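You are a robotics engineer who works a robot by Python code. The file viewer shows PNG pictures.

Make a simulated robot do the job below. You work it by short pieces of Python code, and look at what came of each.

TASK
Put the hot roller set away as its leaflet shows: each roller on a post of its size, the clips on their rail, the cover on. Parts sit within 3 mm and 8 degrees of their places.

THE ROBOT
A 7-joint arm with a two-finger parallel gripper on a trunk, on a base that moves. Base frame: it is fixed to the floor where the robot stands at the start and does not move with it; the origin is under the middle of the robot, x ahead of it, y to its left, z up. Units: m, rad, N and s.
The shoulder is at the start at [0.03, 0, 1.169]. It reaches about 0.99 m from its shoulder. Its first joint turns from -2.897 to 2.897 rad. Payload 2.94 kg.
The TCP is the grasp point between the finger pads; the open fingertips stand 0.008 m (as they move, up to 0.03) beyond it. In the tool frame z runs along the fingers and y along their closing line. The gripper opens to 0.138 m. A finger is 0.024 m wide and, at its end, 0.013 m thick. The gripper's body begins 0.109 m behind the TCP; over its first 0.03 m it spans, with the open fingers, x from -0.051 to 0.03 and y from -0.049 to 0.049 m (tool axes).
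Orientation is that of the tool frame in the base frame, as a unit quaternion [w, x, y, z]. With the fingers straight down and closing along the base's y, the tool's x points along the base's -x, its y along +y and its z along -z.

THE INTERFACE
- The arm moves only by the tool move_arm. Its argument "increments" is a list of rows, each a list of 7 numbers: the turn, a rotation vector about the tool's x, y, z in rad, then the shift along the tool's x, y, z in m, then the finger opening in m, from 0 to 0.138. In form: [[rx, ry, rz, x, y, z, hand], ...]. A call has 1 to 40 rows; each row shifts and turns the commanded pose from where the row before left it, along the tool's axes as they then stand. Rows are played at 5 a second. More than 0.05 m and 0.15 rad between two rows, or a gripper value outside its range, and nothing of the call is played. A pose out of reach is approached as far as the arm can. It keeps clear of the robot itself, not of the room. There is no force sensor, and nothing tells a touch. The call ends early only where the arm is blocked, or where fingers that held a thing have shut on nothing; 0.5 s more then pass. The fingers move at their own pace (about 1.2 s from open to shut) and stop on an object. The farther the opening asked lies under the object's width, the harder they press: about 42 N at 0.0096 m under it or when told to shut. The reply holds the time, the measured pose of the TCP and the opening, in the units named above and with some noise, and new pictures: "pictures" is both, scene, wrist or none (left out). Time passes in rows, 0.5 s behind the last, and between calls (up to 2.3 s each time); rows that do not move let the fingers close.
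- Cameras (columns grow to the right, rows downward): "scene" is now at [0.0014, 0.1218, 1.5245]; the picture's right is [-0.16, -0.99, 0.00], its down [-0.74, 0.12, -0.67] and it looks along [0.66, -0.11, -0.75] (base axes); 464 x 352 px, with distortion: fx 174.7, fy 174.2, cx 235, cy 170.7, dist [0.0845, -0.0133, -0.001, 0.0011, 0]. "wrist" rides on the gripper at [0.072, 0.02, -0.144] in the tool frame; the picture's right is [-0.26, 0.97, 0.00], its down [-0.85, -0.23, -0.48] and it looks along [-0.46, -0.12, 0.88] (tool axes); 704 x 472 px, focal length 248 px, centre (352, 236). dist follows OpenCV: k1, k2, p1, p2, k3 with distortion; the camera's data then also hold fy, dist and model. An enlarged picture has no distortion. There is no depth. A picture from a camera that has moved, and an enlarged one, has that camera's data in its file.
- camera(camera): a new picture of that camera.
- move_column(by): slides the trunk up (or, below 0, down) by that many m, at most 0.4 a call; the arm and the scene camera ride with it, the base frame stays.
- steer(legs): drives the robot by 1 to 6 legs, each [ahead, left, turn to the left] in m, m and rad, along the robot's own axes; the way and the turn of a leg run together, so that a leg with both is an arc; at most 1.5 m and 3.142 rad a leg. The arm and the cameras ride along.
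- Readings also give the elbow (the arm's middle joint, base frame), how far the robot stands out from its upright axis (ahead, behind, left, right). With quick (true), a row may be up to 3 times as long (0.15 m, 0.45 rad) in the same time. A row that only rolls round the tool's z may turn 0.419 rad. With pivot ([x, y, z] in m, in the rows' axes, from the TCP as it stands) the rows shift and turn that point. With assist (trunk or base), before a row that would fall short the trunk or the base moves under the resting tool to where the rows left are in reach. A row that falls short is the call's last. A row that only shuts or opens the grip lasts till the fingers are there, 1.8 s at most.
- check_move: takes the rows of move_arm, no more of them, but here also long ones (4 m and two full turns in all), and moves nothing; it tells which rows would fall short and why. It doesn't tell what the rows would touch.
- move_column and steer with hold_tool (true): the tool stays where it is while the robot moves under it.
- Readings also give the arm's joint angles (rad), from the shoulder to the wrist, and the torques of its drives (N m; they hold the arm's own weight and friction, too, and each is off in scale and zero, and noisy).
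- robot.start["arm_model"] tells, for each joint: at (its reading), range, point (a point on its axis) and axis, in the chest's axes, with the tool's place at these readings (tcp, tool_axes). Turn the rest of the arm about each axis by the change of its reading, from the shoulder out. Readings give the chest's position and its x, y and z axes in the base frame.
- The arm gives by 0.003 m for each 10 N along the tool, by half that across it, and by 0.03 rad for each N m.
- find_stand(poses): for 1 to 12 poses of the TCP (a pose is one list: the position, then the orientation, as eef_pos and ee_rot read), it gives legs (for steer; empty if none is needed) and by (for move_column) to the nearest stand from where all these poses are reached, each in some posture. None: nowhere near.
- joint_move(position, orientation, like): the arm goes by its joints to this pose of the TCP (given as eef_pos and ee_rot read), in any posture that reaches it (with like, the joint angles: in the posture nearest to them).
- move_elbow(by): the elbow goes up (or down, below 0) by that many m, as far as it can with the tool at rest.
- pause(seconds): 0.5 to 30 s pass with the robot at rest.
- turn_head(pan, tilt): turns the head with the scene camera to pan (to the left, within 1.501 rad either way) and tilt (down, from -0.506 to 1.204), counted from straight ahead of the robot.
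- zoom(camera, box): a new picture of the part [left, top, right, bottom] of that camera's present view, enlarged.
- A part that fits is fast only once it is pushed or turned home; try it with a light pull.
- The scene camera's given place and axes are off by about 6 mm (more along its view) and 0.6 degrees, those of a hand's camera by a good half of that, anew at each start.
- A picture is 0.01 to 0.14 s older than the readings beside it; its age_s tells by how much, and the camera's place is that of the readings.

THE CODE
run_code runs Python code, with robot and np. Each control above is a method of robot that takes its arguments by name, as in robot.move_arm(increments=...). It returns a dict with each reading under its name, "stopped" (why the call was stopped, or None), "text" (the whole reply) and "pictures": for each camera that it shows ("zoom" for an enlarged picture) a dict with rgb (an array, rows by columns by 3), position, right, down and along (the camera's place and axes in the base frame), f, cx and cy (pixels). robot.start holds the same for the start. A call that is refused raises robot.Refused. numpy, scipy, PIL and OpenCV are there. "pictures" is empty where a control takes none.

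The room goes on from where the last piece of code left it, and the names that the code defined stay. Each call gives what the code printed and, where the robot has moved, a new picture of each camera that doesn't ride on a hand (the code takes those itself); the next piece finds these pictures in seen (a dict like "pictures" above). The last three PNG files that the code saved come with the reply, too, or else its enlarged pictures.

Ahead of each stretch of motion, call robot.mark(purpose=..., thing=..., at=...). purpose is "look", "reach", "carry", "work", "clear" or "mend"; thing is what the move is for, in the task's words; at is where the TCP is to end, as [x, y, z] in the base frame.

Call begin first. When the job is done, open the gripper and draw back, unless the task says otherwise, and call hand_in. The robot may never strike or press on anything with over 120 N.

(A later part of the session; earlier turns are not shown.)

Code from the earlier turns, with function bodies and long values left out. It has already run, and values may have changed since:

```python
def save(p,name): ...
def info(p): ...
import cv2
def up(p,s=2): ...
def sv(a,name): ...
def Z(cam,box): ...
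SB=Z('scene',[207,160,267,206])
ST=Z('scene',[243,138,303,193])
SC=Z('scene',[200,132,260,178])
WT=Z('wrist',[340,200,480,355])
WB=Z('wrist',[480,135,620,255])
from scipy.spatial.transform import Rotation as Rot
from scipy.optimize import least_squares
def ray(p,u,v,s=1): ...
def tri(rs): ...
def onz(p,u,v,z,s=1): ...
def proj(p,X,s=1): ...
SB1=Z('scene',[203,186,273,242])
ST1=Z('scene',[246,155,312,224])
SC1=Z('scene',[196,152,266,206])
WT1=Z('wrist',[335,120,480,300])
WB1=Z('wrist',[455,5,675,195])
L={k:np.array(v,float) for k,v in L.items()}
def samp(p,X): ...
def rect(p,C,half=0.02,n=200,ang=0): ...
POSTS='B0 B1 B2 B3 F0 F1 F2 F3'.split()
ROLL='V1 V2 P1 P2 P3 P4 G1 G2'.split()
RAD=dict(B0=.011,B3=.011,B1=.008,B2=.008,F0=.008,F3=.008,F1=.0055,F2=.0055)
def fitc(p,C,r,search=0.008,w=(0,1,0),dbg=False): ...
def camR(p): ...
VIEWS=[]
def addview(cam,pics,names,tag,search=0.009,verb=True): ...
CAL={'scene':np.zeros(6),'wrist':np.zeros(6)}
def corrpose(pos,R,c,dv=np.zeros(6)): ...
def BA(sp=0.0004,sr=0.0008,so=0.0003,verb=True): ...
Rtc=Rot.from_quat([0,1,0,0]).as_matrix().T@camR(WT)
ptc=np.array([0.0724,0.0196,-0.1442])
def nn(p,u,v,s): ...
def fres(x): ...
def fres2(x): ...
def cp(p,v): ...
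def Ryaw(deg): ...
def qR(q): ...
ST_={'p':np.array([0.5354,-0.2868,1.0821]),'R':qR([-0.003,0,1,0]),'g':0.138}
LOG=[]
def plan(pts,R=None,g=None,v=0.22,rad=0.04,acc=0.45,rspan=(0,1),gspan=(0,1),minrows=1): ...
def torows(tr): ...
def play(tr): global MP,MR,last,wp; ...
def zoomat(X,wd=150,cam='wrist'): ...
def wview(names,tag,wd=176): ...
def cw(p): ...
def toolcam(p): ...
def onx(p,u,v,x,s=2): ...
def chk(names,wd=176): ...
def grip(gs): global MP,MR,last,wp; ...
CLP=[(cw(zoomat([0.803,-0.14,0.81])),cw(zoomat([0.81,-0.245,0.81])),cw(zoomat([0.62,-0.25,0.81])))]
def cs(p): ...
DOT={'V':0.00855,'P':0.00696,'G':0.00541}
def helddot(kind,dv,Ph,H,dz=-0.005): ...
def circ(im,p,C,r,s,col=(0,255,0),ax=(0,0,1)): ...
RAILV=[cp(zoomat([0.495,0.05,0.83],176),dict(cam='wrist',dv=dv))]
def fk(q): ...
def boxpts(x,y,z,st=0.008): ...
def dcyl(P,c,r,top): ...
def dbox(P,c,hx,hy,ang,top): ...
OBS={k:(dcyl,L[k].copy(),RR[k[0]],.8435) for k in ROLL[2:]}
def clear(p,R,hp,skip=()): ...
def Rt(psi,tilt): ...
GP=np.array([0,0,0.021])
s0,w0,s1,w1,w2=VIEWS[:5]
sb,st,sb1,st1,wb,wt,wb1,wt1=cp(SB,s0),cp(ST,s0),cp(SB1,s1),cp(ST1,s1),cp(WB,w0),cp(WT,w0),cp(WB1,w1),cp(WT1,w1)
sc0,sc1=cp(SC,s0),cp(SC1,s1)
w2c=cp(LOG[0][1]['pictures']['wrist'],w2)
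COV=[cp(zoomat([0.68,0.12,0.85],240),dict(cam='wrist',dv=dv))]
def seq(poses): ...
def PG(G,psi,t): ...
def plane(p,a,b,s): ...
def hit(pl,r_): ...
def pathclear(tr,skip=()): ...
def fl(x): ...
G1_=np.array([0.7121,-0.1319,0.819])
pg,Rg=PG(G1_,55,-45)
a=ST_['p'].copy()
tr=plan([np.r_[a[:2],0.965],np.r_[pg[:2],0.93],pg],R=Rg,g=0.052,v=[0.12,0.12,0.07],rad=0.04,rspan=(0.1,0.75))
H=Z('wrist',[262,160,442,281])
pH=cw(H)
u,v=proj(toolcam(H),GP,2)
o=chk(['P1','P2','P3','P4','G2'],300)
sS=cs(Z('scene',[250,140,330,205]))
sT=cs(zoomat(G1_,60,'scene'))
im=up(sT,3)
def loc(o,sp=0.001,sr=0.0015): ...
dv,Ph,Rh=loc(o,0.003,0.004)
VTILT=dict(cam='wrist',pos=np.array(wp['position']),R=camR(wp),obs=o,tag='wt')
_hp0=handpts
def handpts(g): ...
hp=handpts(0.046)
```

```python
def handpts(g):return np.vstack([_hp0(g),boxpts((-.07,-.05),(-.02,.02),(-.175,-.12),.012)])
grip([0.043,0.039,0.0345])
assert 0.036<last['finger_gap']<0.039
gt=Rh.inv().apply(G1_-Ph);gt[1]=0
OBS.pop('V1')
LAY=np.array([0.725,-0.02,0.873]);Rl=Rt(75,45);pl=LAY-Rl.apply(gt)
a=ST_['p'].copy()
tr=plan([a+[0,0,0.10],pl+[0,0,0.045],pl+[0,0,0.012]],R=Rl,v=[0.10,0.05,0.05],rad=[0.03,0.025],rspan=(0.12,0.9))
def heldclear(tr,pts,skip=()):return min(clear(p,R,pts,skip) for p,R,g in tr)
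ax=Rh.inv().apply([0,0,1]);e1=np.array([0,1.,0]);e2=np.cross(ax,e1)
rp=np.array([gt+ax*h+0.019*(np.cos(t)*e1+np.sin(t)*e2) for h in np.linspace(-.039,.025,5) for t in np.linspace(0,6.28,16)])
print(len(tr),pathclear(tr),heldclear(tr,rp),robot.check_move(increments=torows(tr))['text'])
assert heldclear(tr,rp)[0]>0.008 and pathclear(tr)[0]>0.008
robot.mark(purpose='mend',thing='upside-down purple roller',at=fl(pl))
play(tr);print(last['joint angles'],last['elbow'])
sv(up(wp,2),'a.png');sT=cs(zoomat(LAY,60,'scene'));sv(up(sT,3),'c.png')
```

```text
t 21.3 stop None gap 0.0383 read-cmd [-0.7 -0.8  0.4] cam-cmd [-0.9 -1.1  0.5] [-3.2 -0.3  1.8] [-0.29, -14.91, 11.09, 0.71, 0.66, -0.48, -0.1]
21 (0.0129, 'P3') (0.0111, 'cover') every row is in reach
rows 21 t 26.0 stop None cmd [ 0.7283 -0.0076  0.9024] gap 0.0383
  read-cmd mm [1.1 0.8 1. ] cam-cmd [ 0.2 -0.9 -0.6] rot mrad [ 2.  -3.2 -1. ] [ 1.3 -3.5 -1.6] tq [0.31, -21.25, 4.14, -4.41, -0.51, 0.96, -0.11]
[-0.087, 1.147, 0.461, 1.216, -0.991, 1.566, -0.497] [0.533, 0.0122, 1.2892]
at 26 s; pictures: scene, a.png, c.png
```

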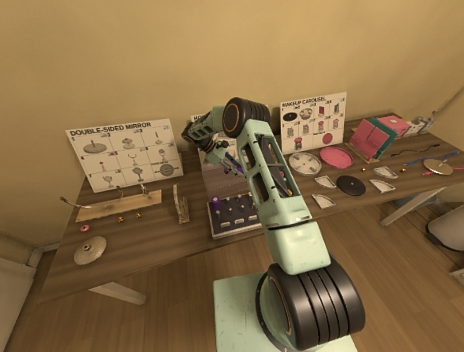

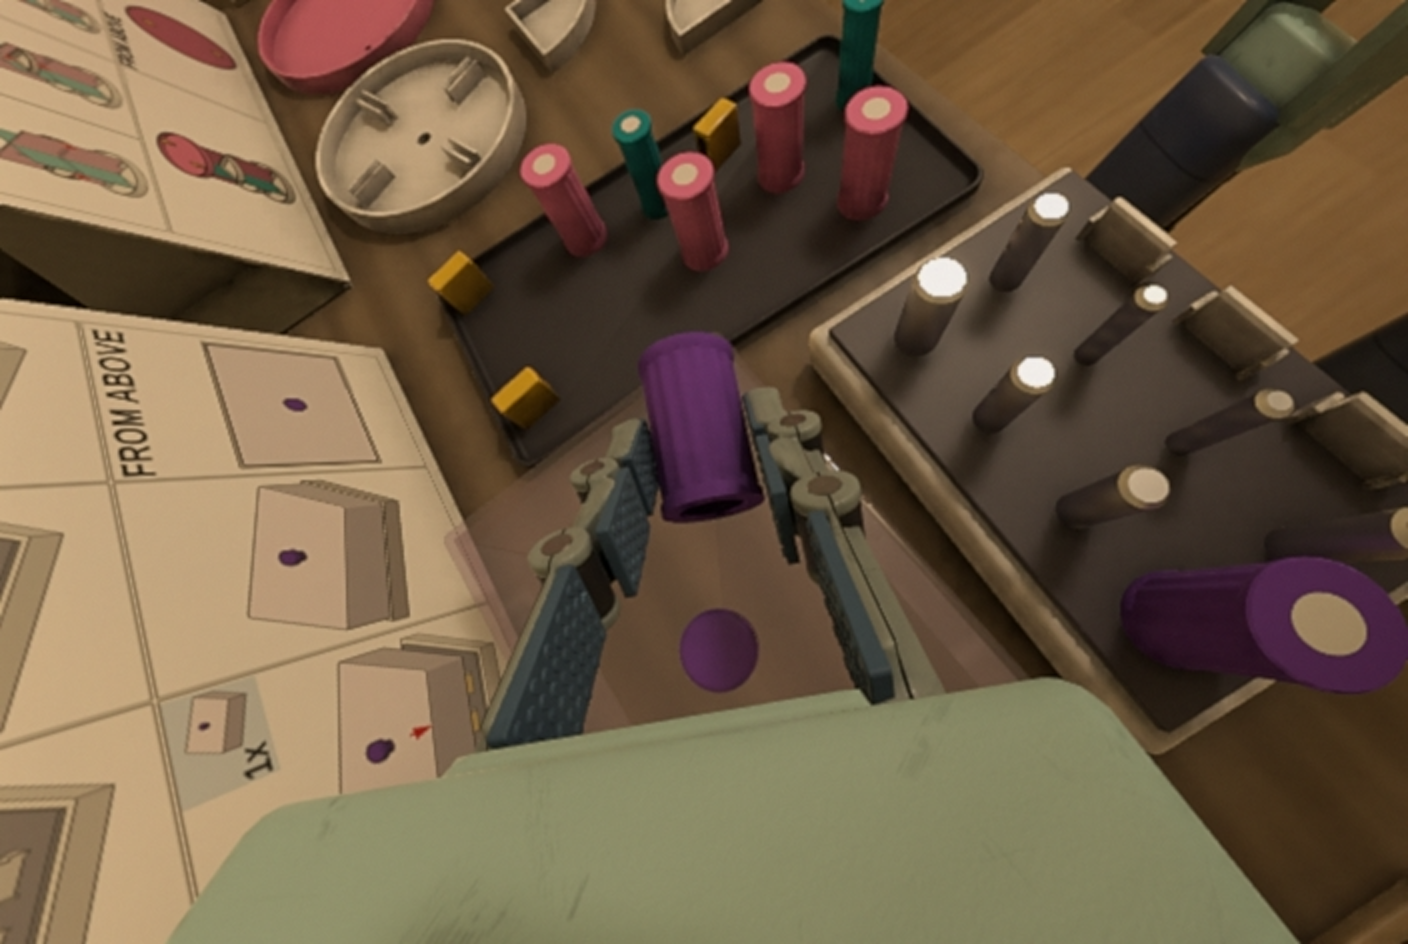

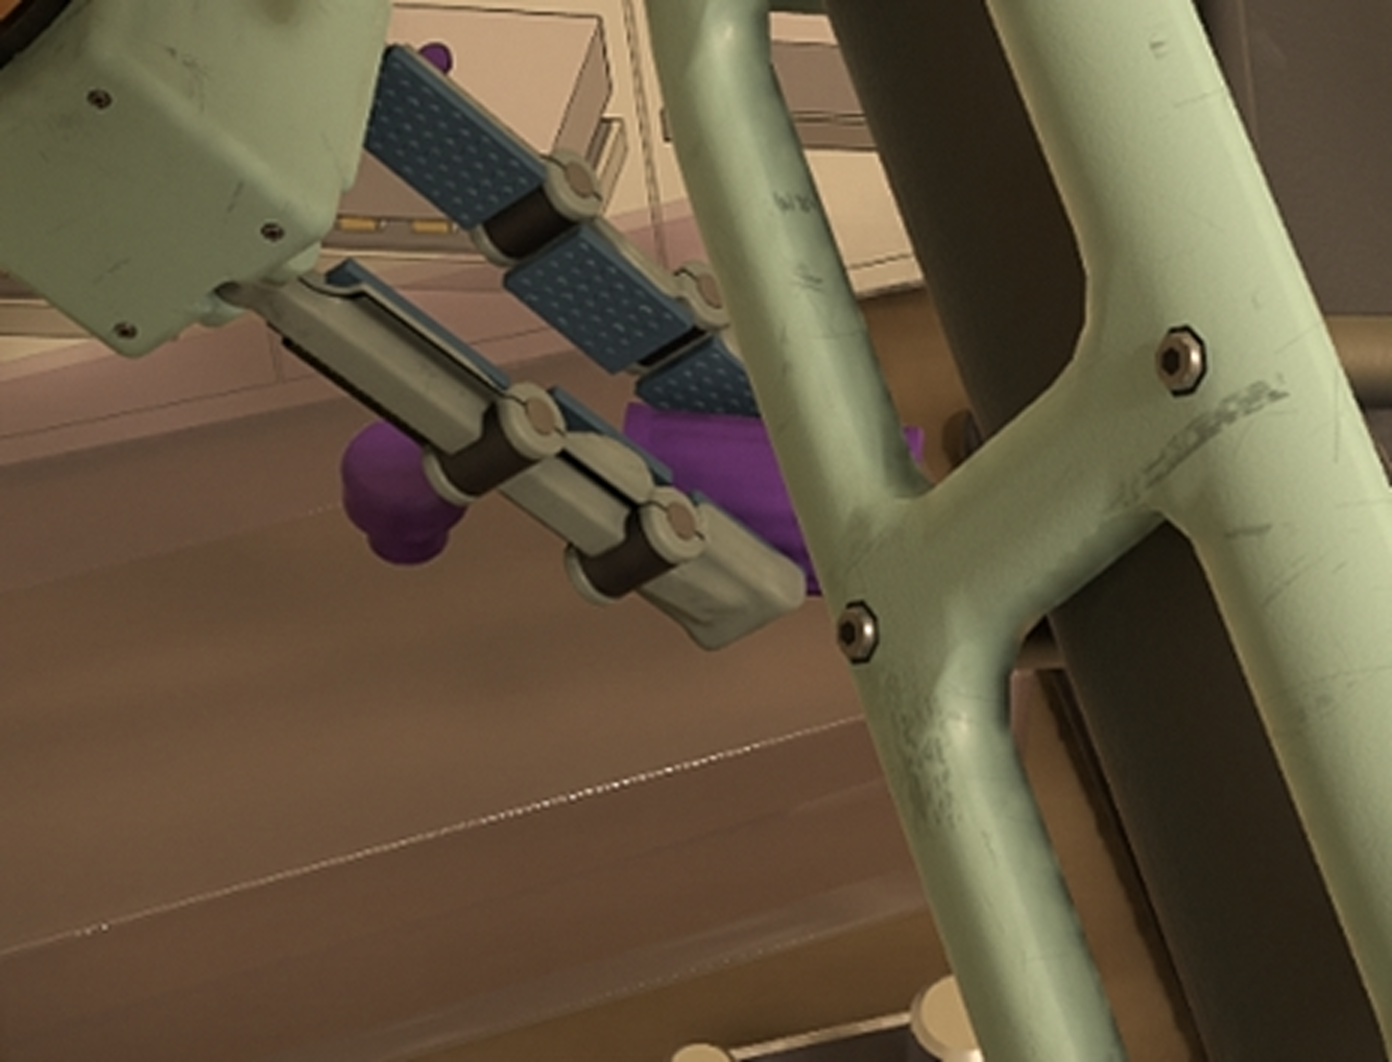

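```python
o=chk(POSTS[1:]+ROLL[2:]+['tB0']);dv,Ph,Rh=loc(o,0.002,0.003)
VLAY=dict(cam='wrist',pos=np.array(wp['position']),R=camR(wp),obs=o,tag='wl')
def cd(p):return cp(p,dict(cam='wrist',dv=dv))
H=Z('wrist',[262,155,442,276]);pH=cd(H);im=up(H,2)
c0=Ph+Rh.apply(gt);aw=Rh.apply(ax);print(c0,aw)
circ(im,pH,c0+aw*0.024,0.019,2,ax=aw);circ(im,pH,c0-aw*0.037,0.019,2,ax=aw);sv(im,'a.png')
pk=cd(zoomat([0.754,0.047,0.875]));f=fitc(pk,[0.754,0.047,0.875],0.0135,w=(-0.5,-1,2));print('knob',f['C'],f['r'],f['inl'],pk['position'])
CLP.append((cd(zoomat([0.808,-0.136,0.80],120)),cd(zoomat([0.82,-0.243,0.80],120)),cd(zoomat([0.616,-0.249,0.80],120))))
RAILV+=[cd(zoomat([0.50,y,0.83],150)) for y in (0.085,0.027,-0.031)]
sv(up(RAILV[-2],2),'b.png')
```

```text
B1 [-1.3  -2.32] 7.96 0.68 | B2 [-1.04 -1.98] 7.76 0.74 | F1 [-1.1  -2.33] 5.48 0.85 | F2 [-1.13 -2.11] 5.49 0.79 | F3 [-1.16 -1.92] 8.02 0.64 | P1 [-1.18 -1.8 ] 7.01 1.0 | P2 [-1.28 -1.79] 7.02 1.0 | P3 [-1.39 -1.78] 7.02 1.0 | P4 [-1.48 -1.79] 7.03 1.0 | G2 [-1.4  -1.79] 5.49 1.0 | tB0 [-0.42 -3.13] 8.51 1.0 | 
  loc dv [ 1.78  1.46  1.2   3.05 -0.68 -1.58] rms 1.74 hand-cmd [2.03 1.02 0.4 ] [ 4.4 -4.2 -3.2]
[ 0.7271 -0.0189  0.8853] [0.2631 0.9648 0.0065]
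knob [0.7549 0.0469 0.875 ] 0.014149828361068137 0.8472222222222222 [0.7223 0.0459 1.0595]
at 26 s; pictures: a.png, b.png
```

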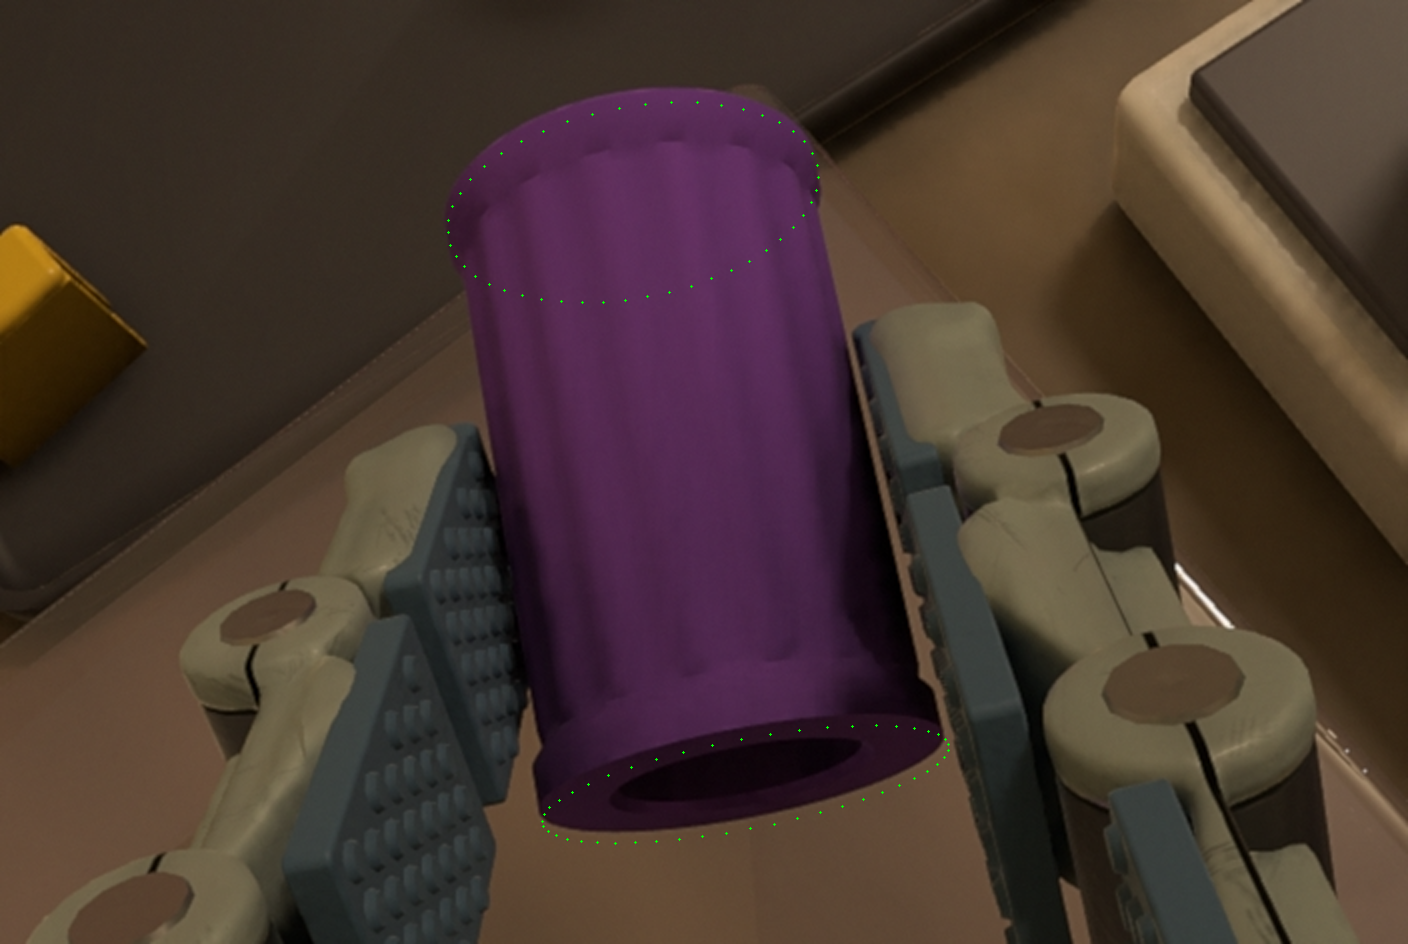

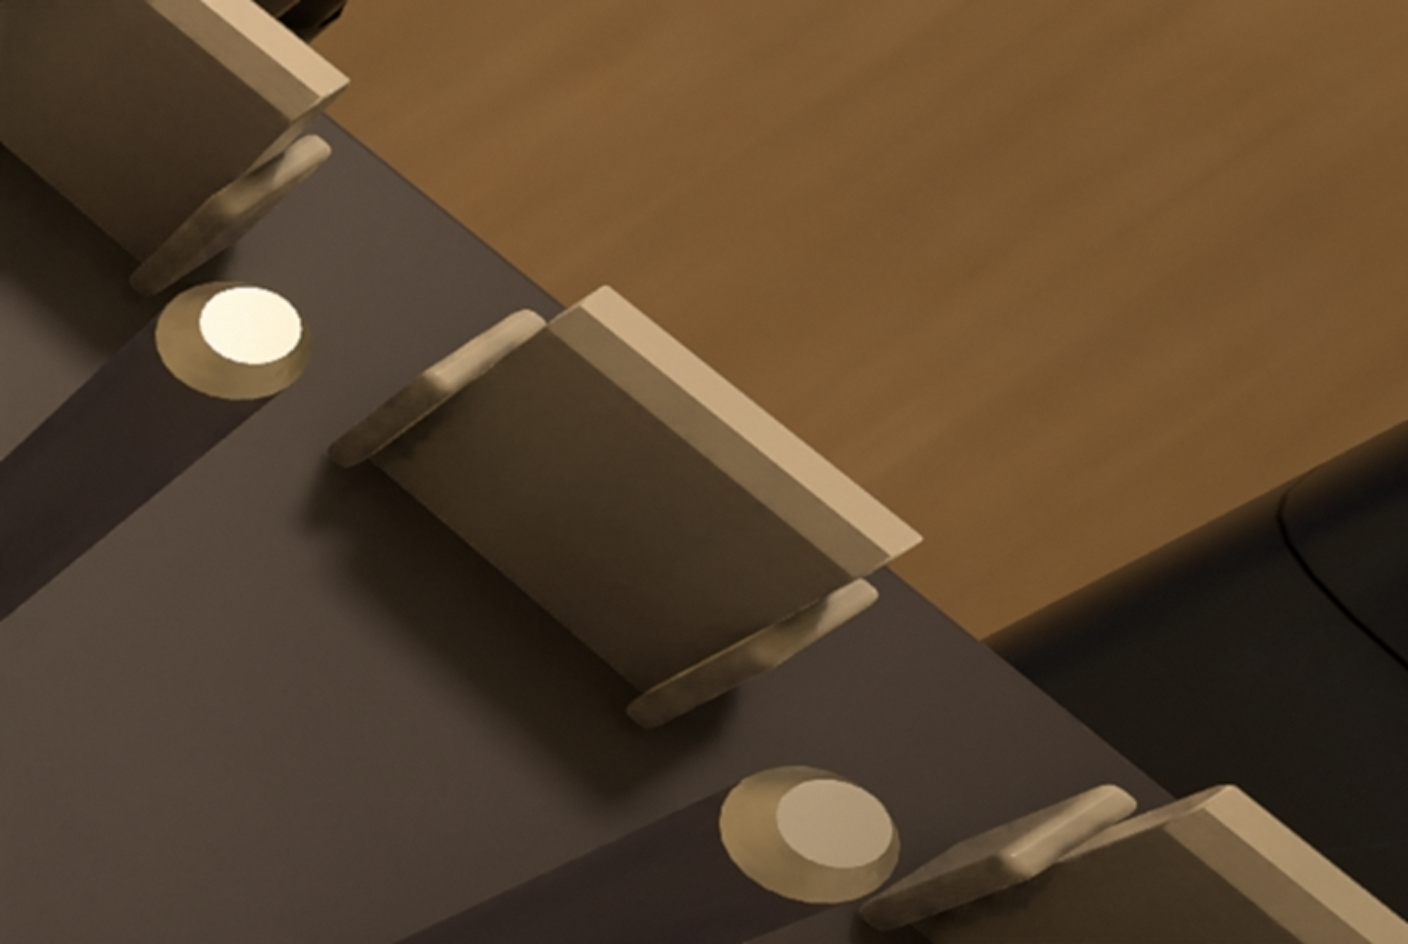

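```python
VLAY['obs']={k:v_ for k,v_ in VLAY['obs'].items() if k!='tB0'}
VIEWS+= [VTILT,VLAY]
Lold={k:v_.copy() for k,v_ in L.items()};CALold={k:v_.copy() for k,v_ in CAL.items()}
BA(sp=0.001,sr=0.0015)
o2={k:v_ for k,v_ in o.items() if k!='tB0'};dv,Ph,Rh=loc(o2,0.002,0.003)
print(Ph+Rh.apply(gt),Rh.apply(ax))
p=cd(zoomat(L['tB0']));f=fitc(p,L['tB0'],0.00855);print(f['C'],f['r'],p['position']+(f['C']-p['position'])*0.00855/f['r'])
```

```text
s0 16 rms 0.30 [-0.02  0.08 -0.4  -0.3  -0.15  0.4 ]
w0 11 rms 0.09 [ 0.51  0.28 -0.72  0.01  0.3  -0.16]
s1 14 rms 0.36 [-0.01  0.13  0.36  0.11  0.02 -0.18]
w1 16 rms 0.19 [-0.34  0.72  0.07 -0.27 -0.15  0.72]
w2 7 rms 0.07 [-0.49 -0.9   0.42 -0.47  0.58  0.38]
wt 4 rms 0.17 [ 0.27 -1.22 -0.52  0.23  0.21 -0.55]
wl 10 rms 0.21 [ 0.07  0.8   0.8   0.22  0.45 -0.12]
scene [-5.5  1.9 -0.7  4.7 -0.7 -8.5] [1.6 1.3 2.1 1.5 1.8 1.6]
wrist [ 0.29 -2.43 -4.61 -1.99  4.22 -5.73] [0.36 0.45 0.89 1.   1.09 1.  ]
B0 [0.5878 0.1153 0.8653] [0.7 0.8 0.9]
B1 [0.5933 0.0617 0.8654] [0.6 0.7 0.9]
B2 [0.5988 0.0081 0.8653] [0.6 0.7 0.9]
B3 [ 0.6041 -0.0455  0.8653] [0.6 0.6 0.9]
F0 [0.5343 0.1099 0.8653] [0.7 0.8 0.9]
F1 [0.5397 0.0562 0.8654] [0.6 0.7 0.9]
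F2 [0.5451 0.0026 0.8653] [0.6 0.7 0.9]
F3 [ 0.5504 -0.0511  0.8653] [0.6 0.6 0.9]
G1 [ 0.5252 -0.2364  0.8458] [0.6 0.6 0.9]
G2 [ 0.6774 -0.2364  0.8458] [0.6 0.6 0.9]
P1 [ 0.563  -0.16    0.8458] [0.6 0.6 0.9]
P2 [ 0.5955 -0.2093  0.8458] [0.6 0.6 0.9]
P3 [ 0.6662 -0.1837  0.8458] [0.6 0.6 0.9]
P4 [ 0.7333 -0.2423  0.8458] [0.7 0.6 0.9]
V1 [ 0.7503 -0.1459  0.8458] [0.7 0.6 0.9]
V2 [ 0.798  -0.1943  0.8458] [0.7 0.6 0.9]
  loc dv [ 0.09  0.8   0.8   0.24  0.51 -0.14] rms 0.18 hand-cmd [ 0.23 -0.07  0.14] [ 1.6 -3.  -1.8]
[ 0.7253 -0.02    0.8851] [0.2617 0.9651 0.0035]
[0.5868 0.1153 0.8801] 0.00862866432566686 [0.588  0.1147 0.8817]
at 26 s; pictures: 146_zoom.png
```

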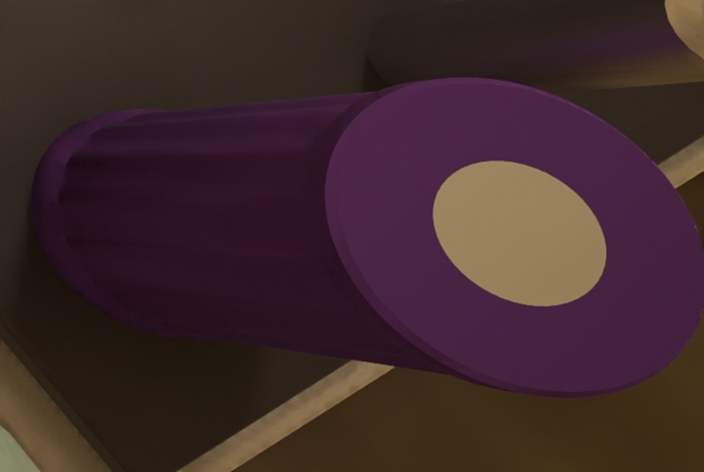

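```python
Po,Ro=corrpose(ptc,Rtc,CALold['wrist']);Pn,Rn=corrpose(ptc,Rtc,CAL['wrist']);gt=Rn@(Ro.T@(gt-Po))+Pn;print(Pn,gt)
def recam():
    global sb,st,sb1,st1,wb,wt,wb1,wt1,sc0,sc1,w2c
    sb,st,sb1,st1,wb,wt,wb1,wt1=cp(SB,s0),cp(ST,s0),cp(SB1,s1),cp(ST1,s1),cp(WB,w0),cp(WT,w0),cp(WB1,w1),cp(WT1,w1)
    sc0,sc1=cp(SC,s0),cp(SC1,s1);w2c=cp(LOG[0][1]['pictures']['wrist'],w2)
recam()
pl1=plane(sc1,(337,744),(1000,560),3);pl0=plane(sc0,(320,746),(1100,560),3)
zs=[]
for r_ in (ray(cd(H),1190,582,2),ray(cd(H),1220,615,2),ray(w2c,703,129,2)):print(hit(pl1,r_),hit(pl0,r_));zs+=[hit(pl1,r_)[2],hit(pl0,r_)[2]]
print('topFL',*tri([ray(sc0,283,757,3),ray(wb1,1156,803,2),ray(sb1,125,97,3)]))
L['tB0']=np.r_[L['B0'][:2]+[0,-0.0003],0.8822]
for k in list(OBS):
    o_=list(OBS[k]);o_[-1]+=0.0025
    if k in L:o_[1]=L[k].copy()
    OBS[k]=tuple(o_)
c0=Ph+Rh.apply(gt);ZC=float(np.median(zs));print(c0,ZC)
assert 0.8545<ZC<0.8585
play(plan([ST_['p']-[0,0,c0[2]-(ZC+0.019)-0.0003]],v=0.025))
grip([0.041,0.047])
H2=Z('wrist',[262,155,442,276]);sv(np.hstack([H['rgb'],H2['rgb']]),'a.png')
```

```text
[ 0.0765  0.021  -0.1471] [-0.0026 -0.      0.0198]
[ 0.6812 -0.0014  0.8566] [ 0.6812 -0.0014  0.8562]
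[0.6803 0.0033 0.8566] [0.6803 0.0032 0.8563]
[ 0.6926 -0.0645  0.8573] [ 0.6925 -0.0644  0.8563]
topFL [0.6537 0.1446 0.8568] [0.0003, 0.0001, 0.0003]
[ 0.7255 -0.0194  0.8867] 0.8564669431962866
rows 3 t 26.9 stop None cmd [ 0.7283 -0.0076  0.8915] gap 0.0383
  read-cmd mm [1.2 0.7 0.1] cam-cmd [0.2 1.1 1.3] rot mrad [ 2.  -3.2 -1. ] [ 1.3 -2.9 -0.6] tq [0.41, -20.6, 4.12, -4.23, -0.43, 0.95, -0.16]
t 27.7 stop None gap 0.0472 read-cmd [ 1.2  0.6 -0.1] cam-cmd [0.2 1.  1.2] [ 1.6 -3.  -0.6] [0.15, -20.85, 3.52, -3.39, -0.49, 0.95, -0.1]
at 28 s; pictures: scene, a.png
```

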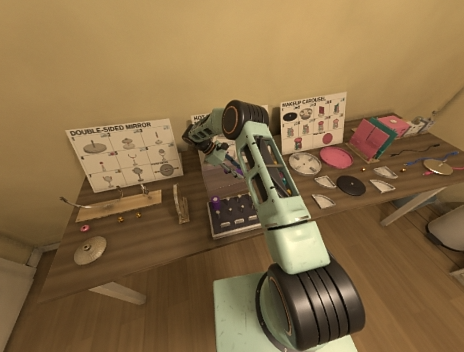

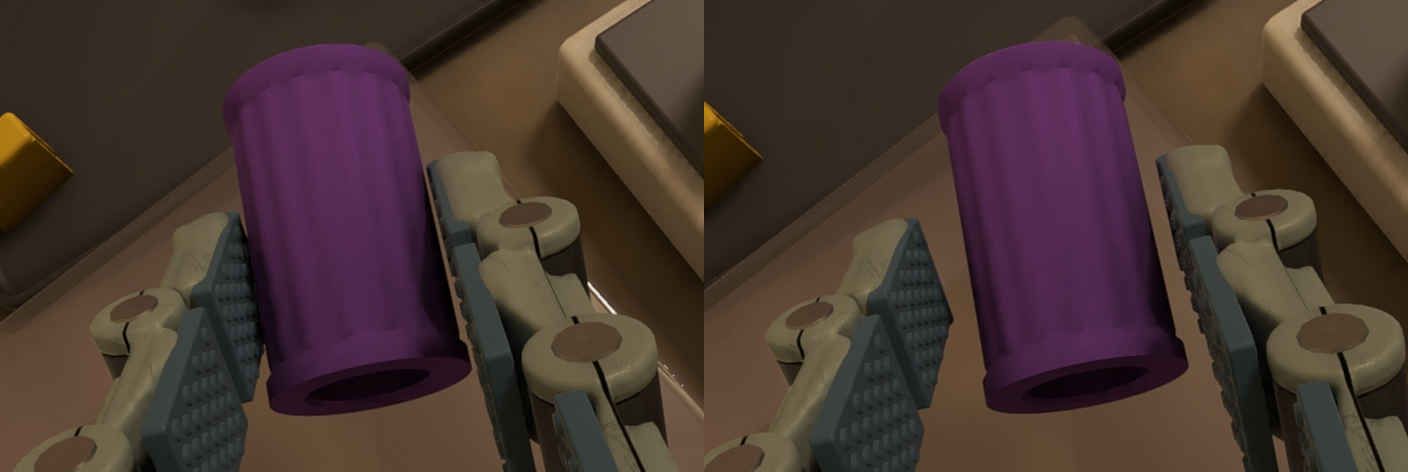

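```python
aw=np.array([np.cos(np.radians(75)),np.sin(np.radians(75)),0]);yw=np.array([-aw[1],aw[0],0])
Ga=ST_['p']+ST_['R'].apply(GP);Gb=np.r_[c0[:2],0.8775]-0.022*aw+0.002*yw;print(Ga,Gb)
tr=[];N=16
for k in range(1,N+1):
    u=k/N;e=0.4*u+0.6*(3*u*u-2*u**3);G=Ga+(Gb-Ga)*e+[0,0,0.003*np.sin(np.pi*e)]
    tr.append((*PG(G,75,45-90*e),0.051))
print(pathclear(tr),robot.check_move(increments=torows(tr))['text'])
robot.mark(purpose='mend',thing='purple roller lying on its side',at=fl(tr[-1][0]))
play(tr);print(last['joint angles'])
H=Z('wrist',[262,155,442,276]);pH=cw(H);im=up(H,2);c1=np.r_[c0[:2],0.8755]+0.002*yw
circ(im,pH,c1+aw*0.0228,0.019,2,ax=aw);circ(im,pH,c1-aw*0.038,0.019,2,ax=aw);sv(im,'b.png');sv(up(wp,2),'a.png')
sT=cs(zoomat(LAY,60,'scene'));sv(up(sT,3),'c.png')
```

```text
[ 0.7245 -0.022   0.8766] [ 0.7178 -0.0401  0.8775]
(0.0052, 'cover') every row is in reach
rows 16 t 31.5 stop None cmd [ 0.714  -0.0545  0.8923] gap 0.0512
  read-cmd mm [ 1.4 -1.5  0.6] cam-cmd [ 0.3 -1.7  0.1] rot mrad [-2.9 -4.1  2. ] [-3.7 -1.8  2.7] tq [0.74, -15.55, 11.96, -0.29, 1.04, -0.38, -0.14]
[1.176, 1.37, 1.152, 1.696, -0.532, 0.778, -1.407]
at 31 s; pictures: scene, b.png, a.png, c.png
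```

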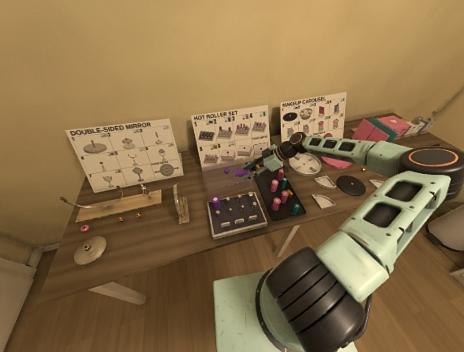

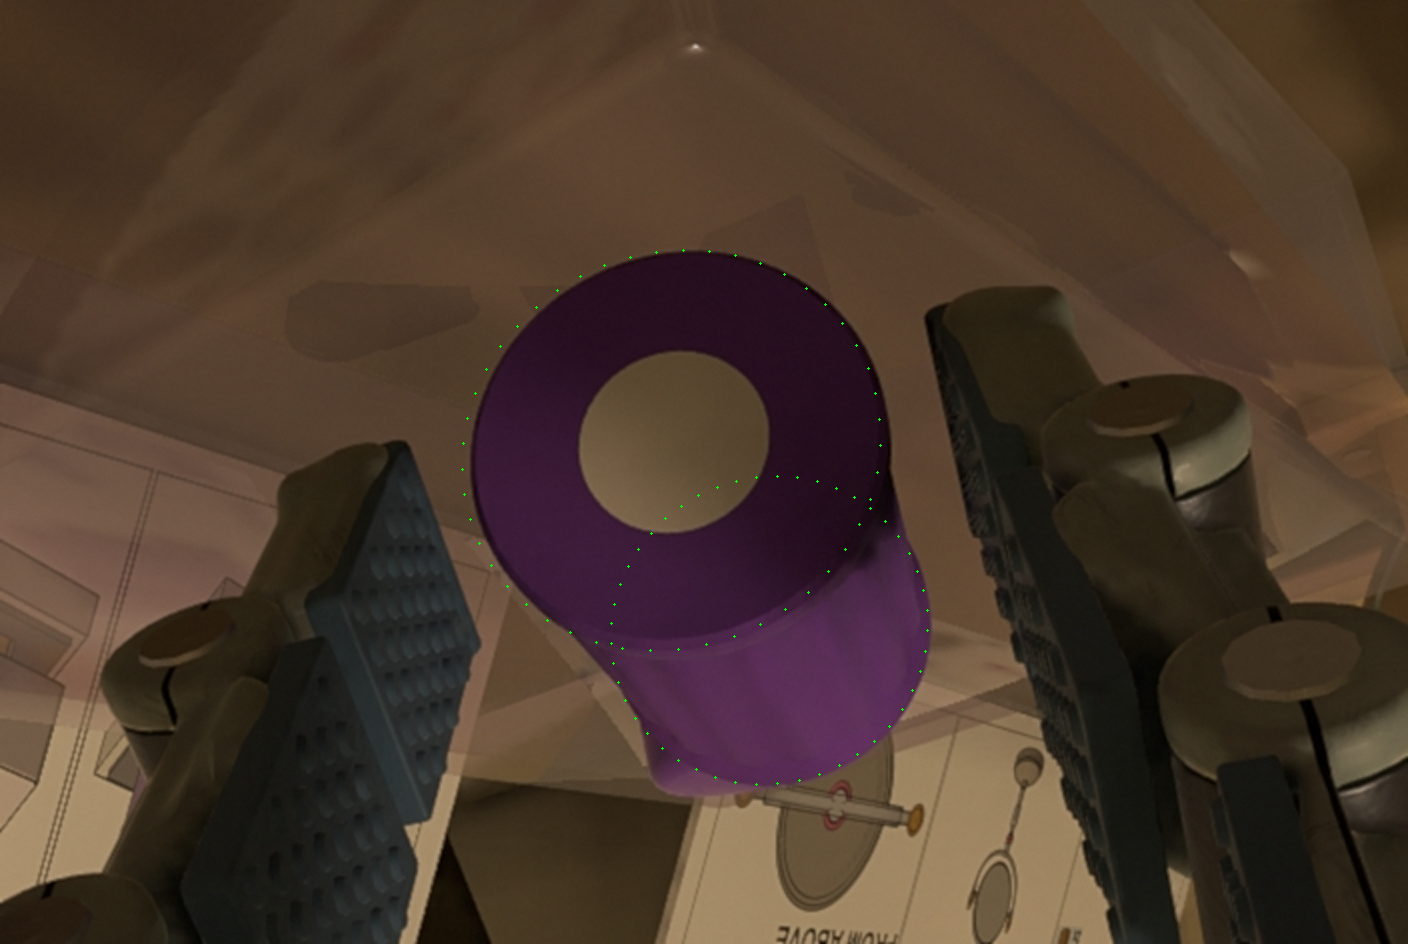

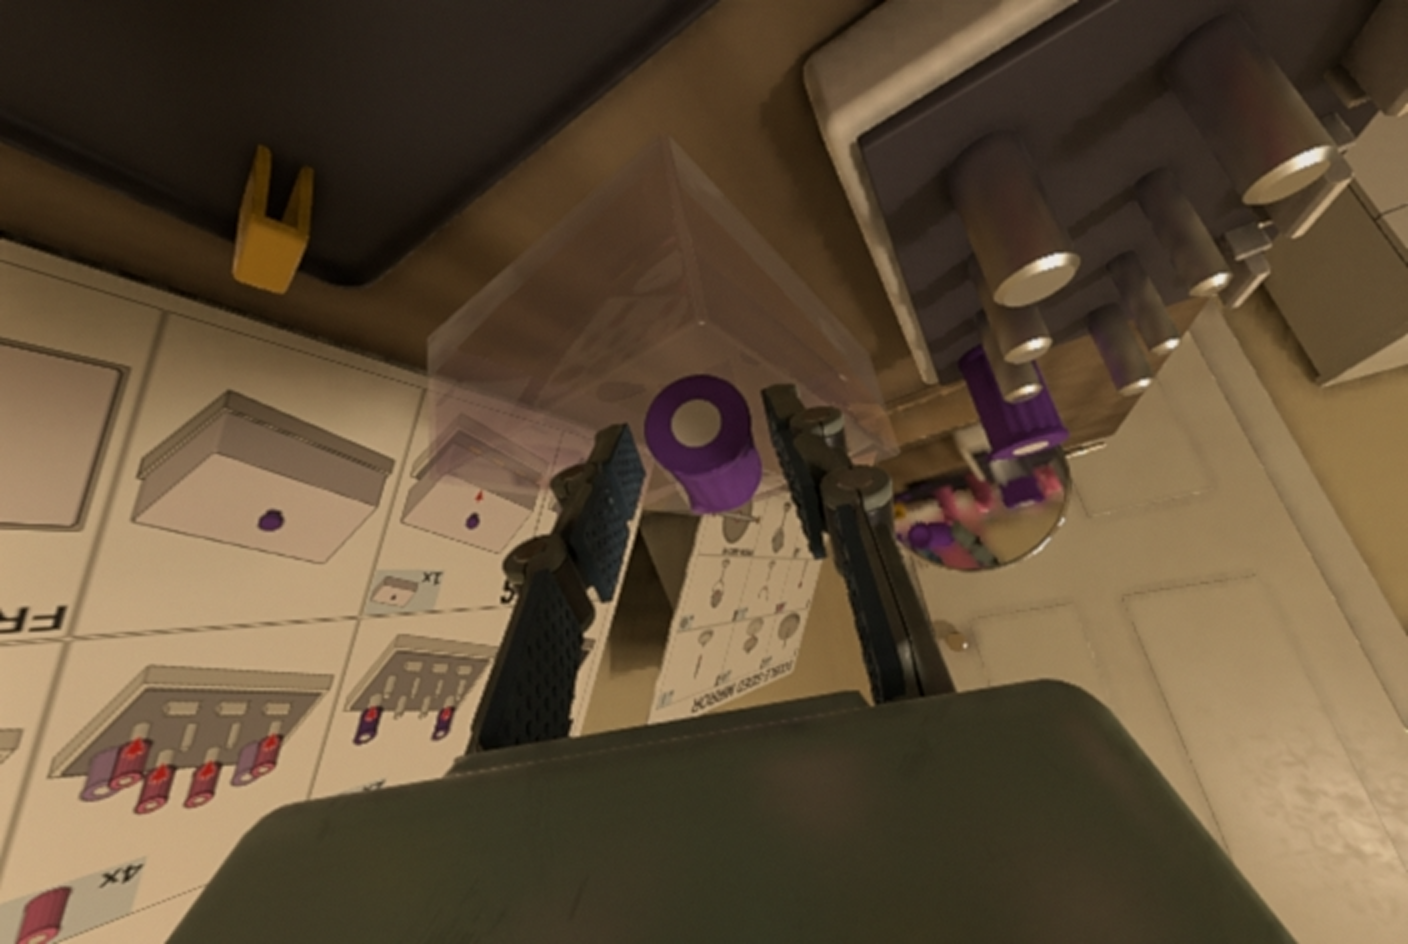

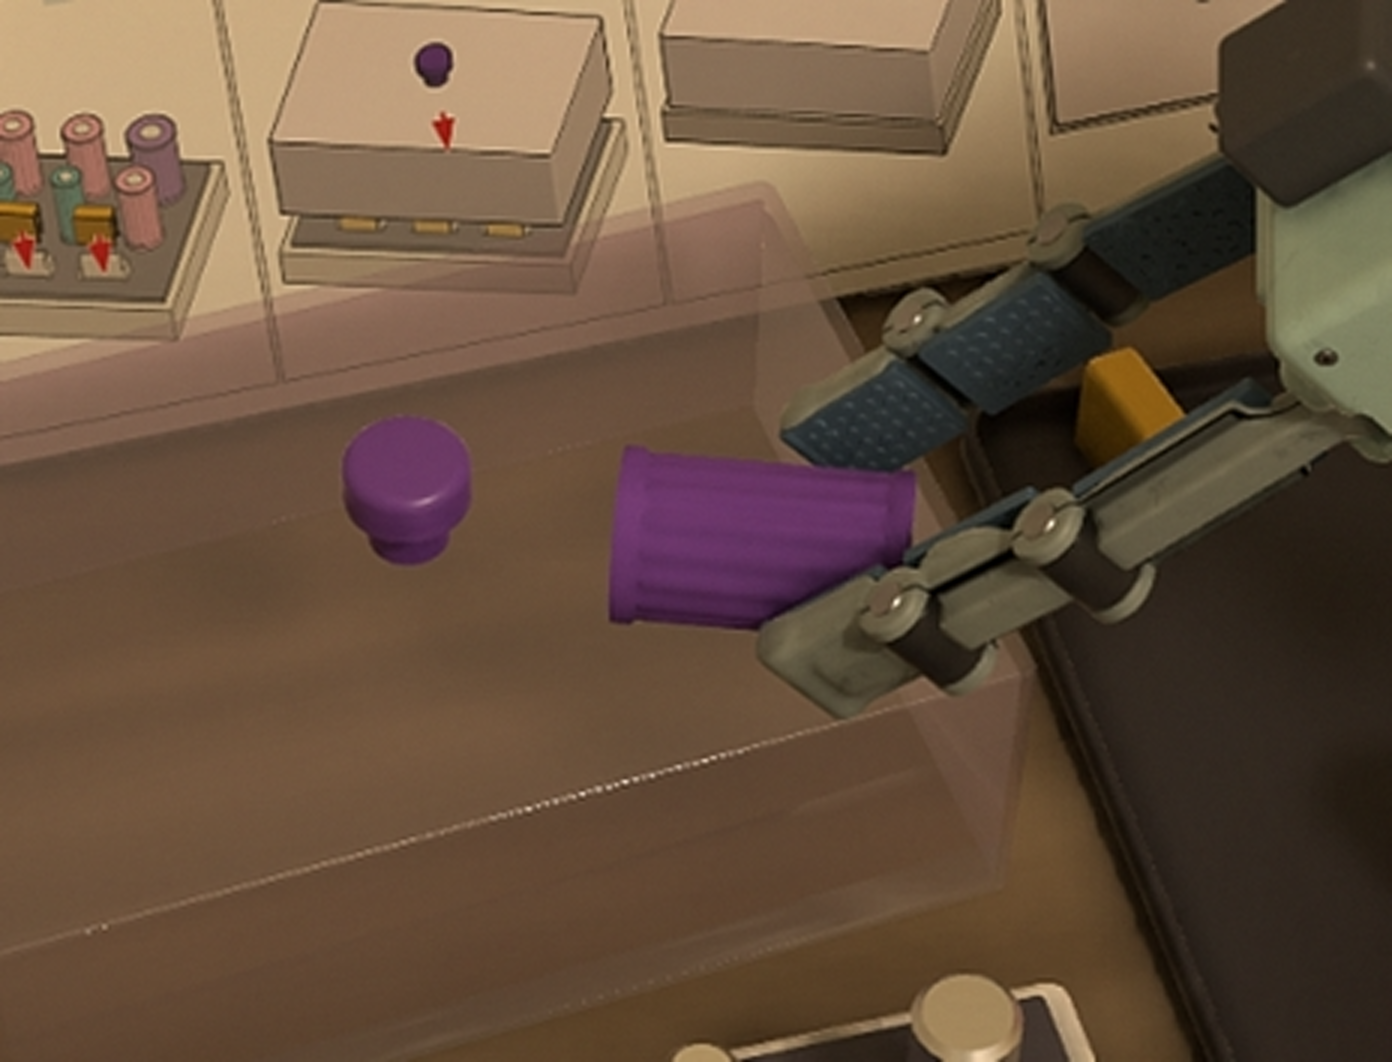

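```python
CLA=cw(zoomat([0.80,-0.137,0.80],176));COV.append(cw(wp))
grip([0.043,0.039,0.0345])
assert 0.036<last['finger_gap']<0.0395
REF=Z('wrist',[262,155,442,276])
def vcam(p,P,R):
    q=toolcam(p)
    q.update(position=R.apply(q['position'])+P,right=R.apply(q['right']),down=R.apply(q['down']),along=R.apply(q['along']));return q
def dotin(p,R,kind,guess):
    q=vcam(p,np.zeros(3),R);f=fitc(q,guess,DOT[kind]);assert f['inl']>0.7
    return q['position']+(f['C']-q['position'])*DOT[kind]/f['r']
Rp=Rt(58,45);D=dotin(REF,Rp,'V',Rp.apply(GP)+[0,0,0.017]);print(D,Rp.apply(GP))
ZS=0.8825
pp=np.r_[L['B3'][:2],ZS]-D
a=ST_['p'].copy()
tr=plan([a+[0,0,0.065],pp+[0,0,0.078],pp+[0,0,0.058]],R=Rp,v=[0.09,0.05,0.05],rad=[0.03,0.018],rspan=(0.1,0.9))
rp=Rp.inv().apply(np.array([D+[0.019*np.cos(t),0.019*np.sin(t),h] for h in np.linspace(-.063,0,5) for t in np.linspace(0,6.28,16)]))
print(len(tr),pathclear(tr),[clear(p,R,rp) for p,R,g in tr],robot.check_move(increments=torows(tr))['text'])
assert heldclear(tr[1:],rp)[0]>0.008
robot.mark(purpose='carry',thing='large purple roller',at=fl(pp))
play(tr);print(last['joint angles'])
H=Z('wrist',[262,155,442,276]);o=chk(['B1','B2','F0','F1','F2','F3','P1','P2','P3']);dv,Ph,Rh=loc(o,0.002,0.003)
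C=Ph+dotin(H,Rh,'V',D);print(C,(L['B3']-C)*1e3)
pH=cd(H);im=up(H,2)
circ(im,pH,C-[0,0,0.002],0.019,2);circ(im,pH,C-[0,0,0.062],0.019,2);circ(im,pH,L['B3'],0.011,2,(255,255,0));sv(im,'a.png');sv(np.hstack([REF['rgb'],H['rgb']]),'b.png');sv(up(wp,2),'c.png')
```

```text
t 32.5 stop None gap 0.037 read-cmd [ 0.1 -0.8  0.4] cam-cmd [ 0.1 -1.5  0.1] [-3.9 -1.6  4.6] [0.32, -16.17, 11.76, -0.26, 0.92, -0.51, -0.02]
[-0.0085 -0.0146 -0.0001] [-0.0079 -0.0126 -0.0148]
18 (0.009, 'cover') [(0.0053, 'cover'), (0.0194, 'cover'), (0.0302, 'cover'), (0.0388, 'cover'), (0.043, 'cover'), (0.042, 'cover'), (0.0384, 'cover'), (0.0343, 'cover'), (0.0325, 'cover'), (0.0343, 'cover'), (0.0376, 'B3'), (0.0282, 'B3'), (0.0236, 'B3'), (0.0247, 'B3'), (0.0259, 'B3'), (0.0236, 'B3'), (0.0174, 'B3'), (0.0128, 'B3')] every row is in reach
rows 18 t 36.5 stop None cmd [ 0.6126 -0.0309  0.9406] gap 0.037
  read-cmd mm [ 0.7 -0.4 -0.9] cam-cmd [ 0.4 -0.3  0.5] rot mrad [ 0.6 -1.1  2.4] [-0.9 -0.5  2.7] tq [0.13, -18.11, 4.9, -2.92, -0.07, 1.14, -0.12]
[0.082, 0.937, 0.559, 1.6, -0.826, 1.562, -0.183]
B1 [-0.13  0.1 ] 8.06 0.51 | F0 [-0.45  0.16] 8.03 0.93 | F1 [-0.35  0.07] 5.53 0.85 | F2 [-0.25 -0.02] 5.51 0.71 | P1 [-0.15 -0.48] 7.02 1.0 | P2 [-0.07 -0.61] 7.04 1.0 | P3 [ 0.12 -0.58] 7.03 1.0 | 
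  loc dv [ 0.2  -0.06 -0.64  0.21  0.42 -0.46] rms 0.29 hand-cmd [ 0.46 -0.34 -0.13] [-0.7 -0.1  2.2]
[ 0.6046 -0.0459  0.9404] [ -0.4854   0.3489 -75.0865]
at 37 s; pictures: scene, a.png, b.png, c.png
```

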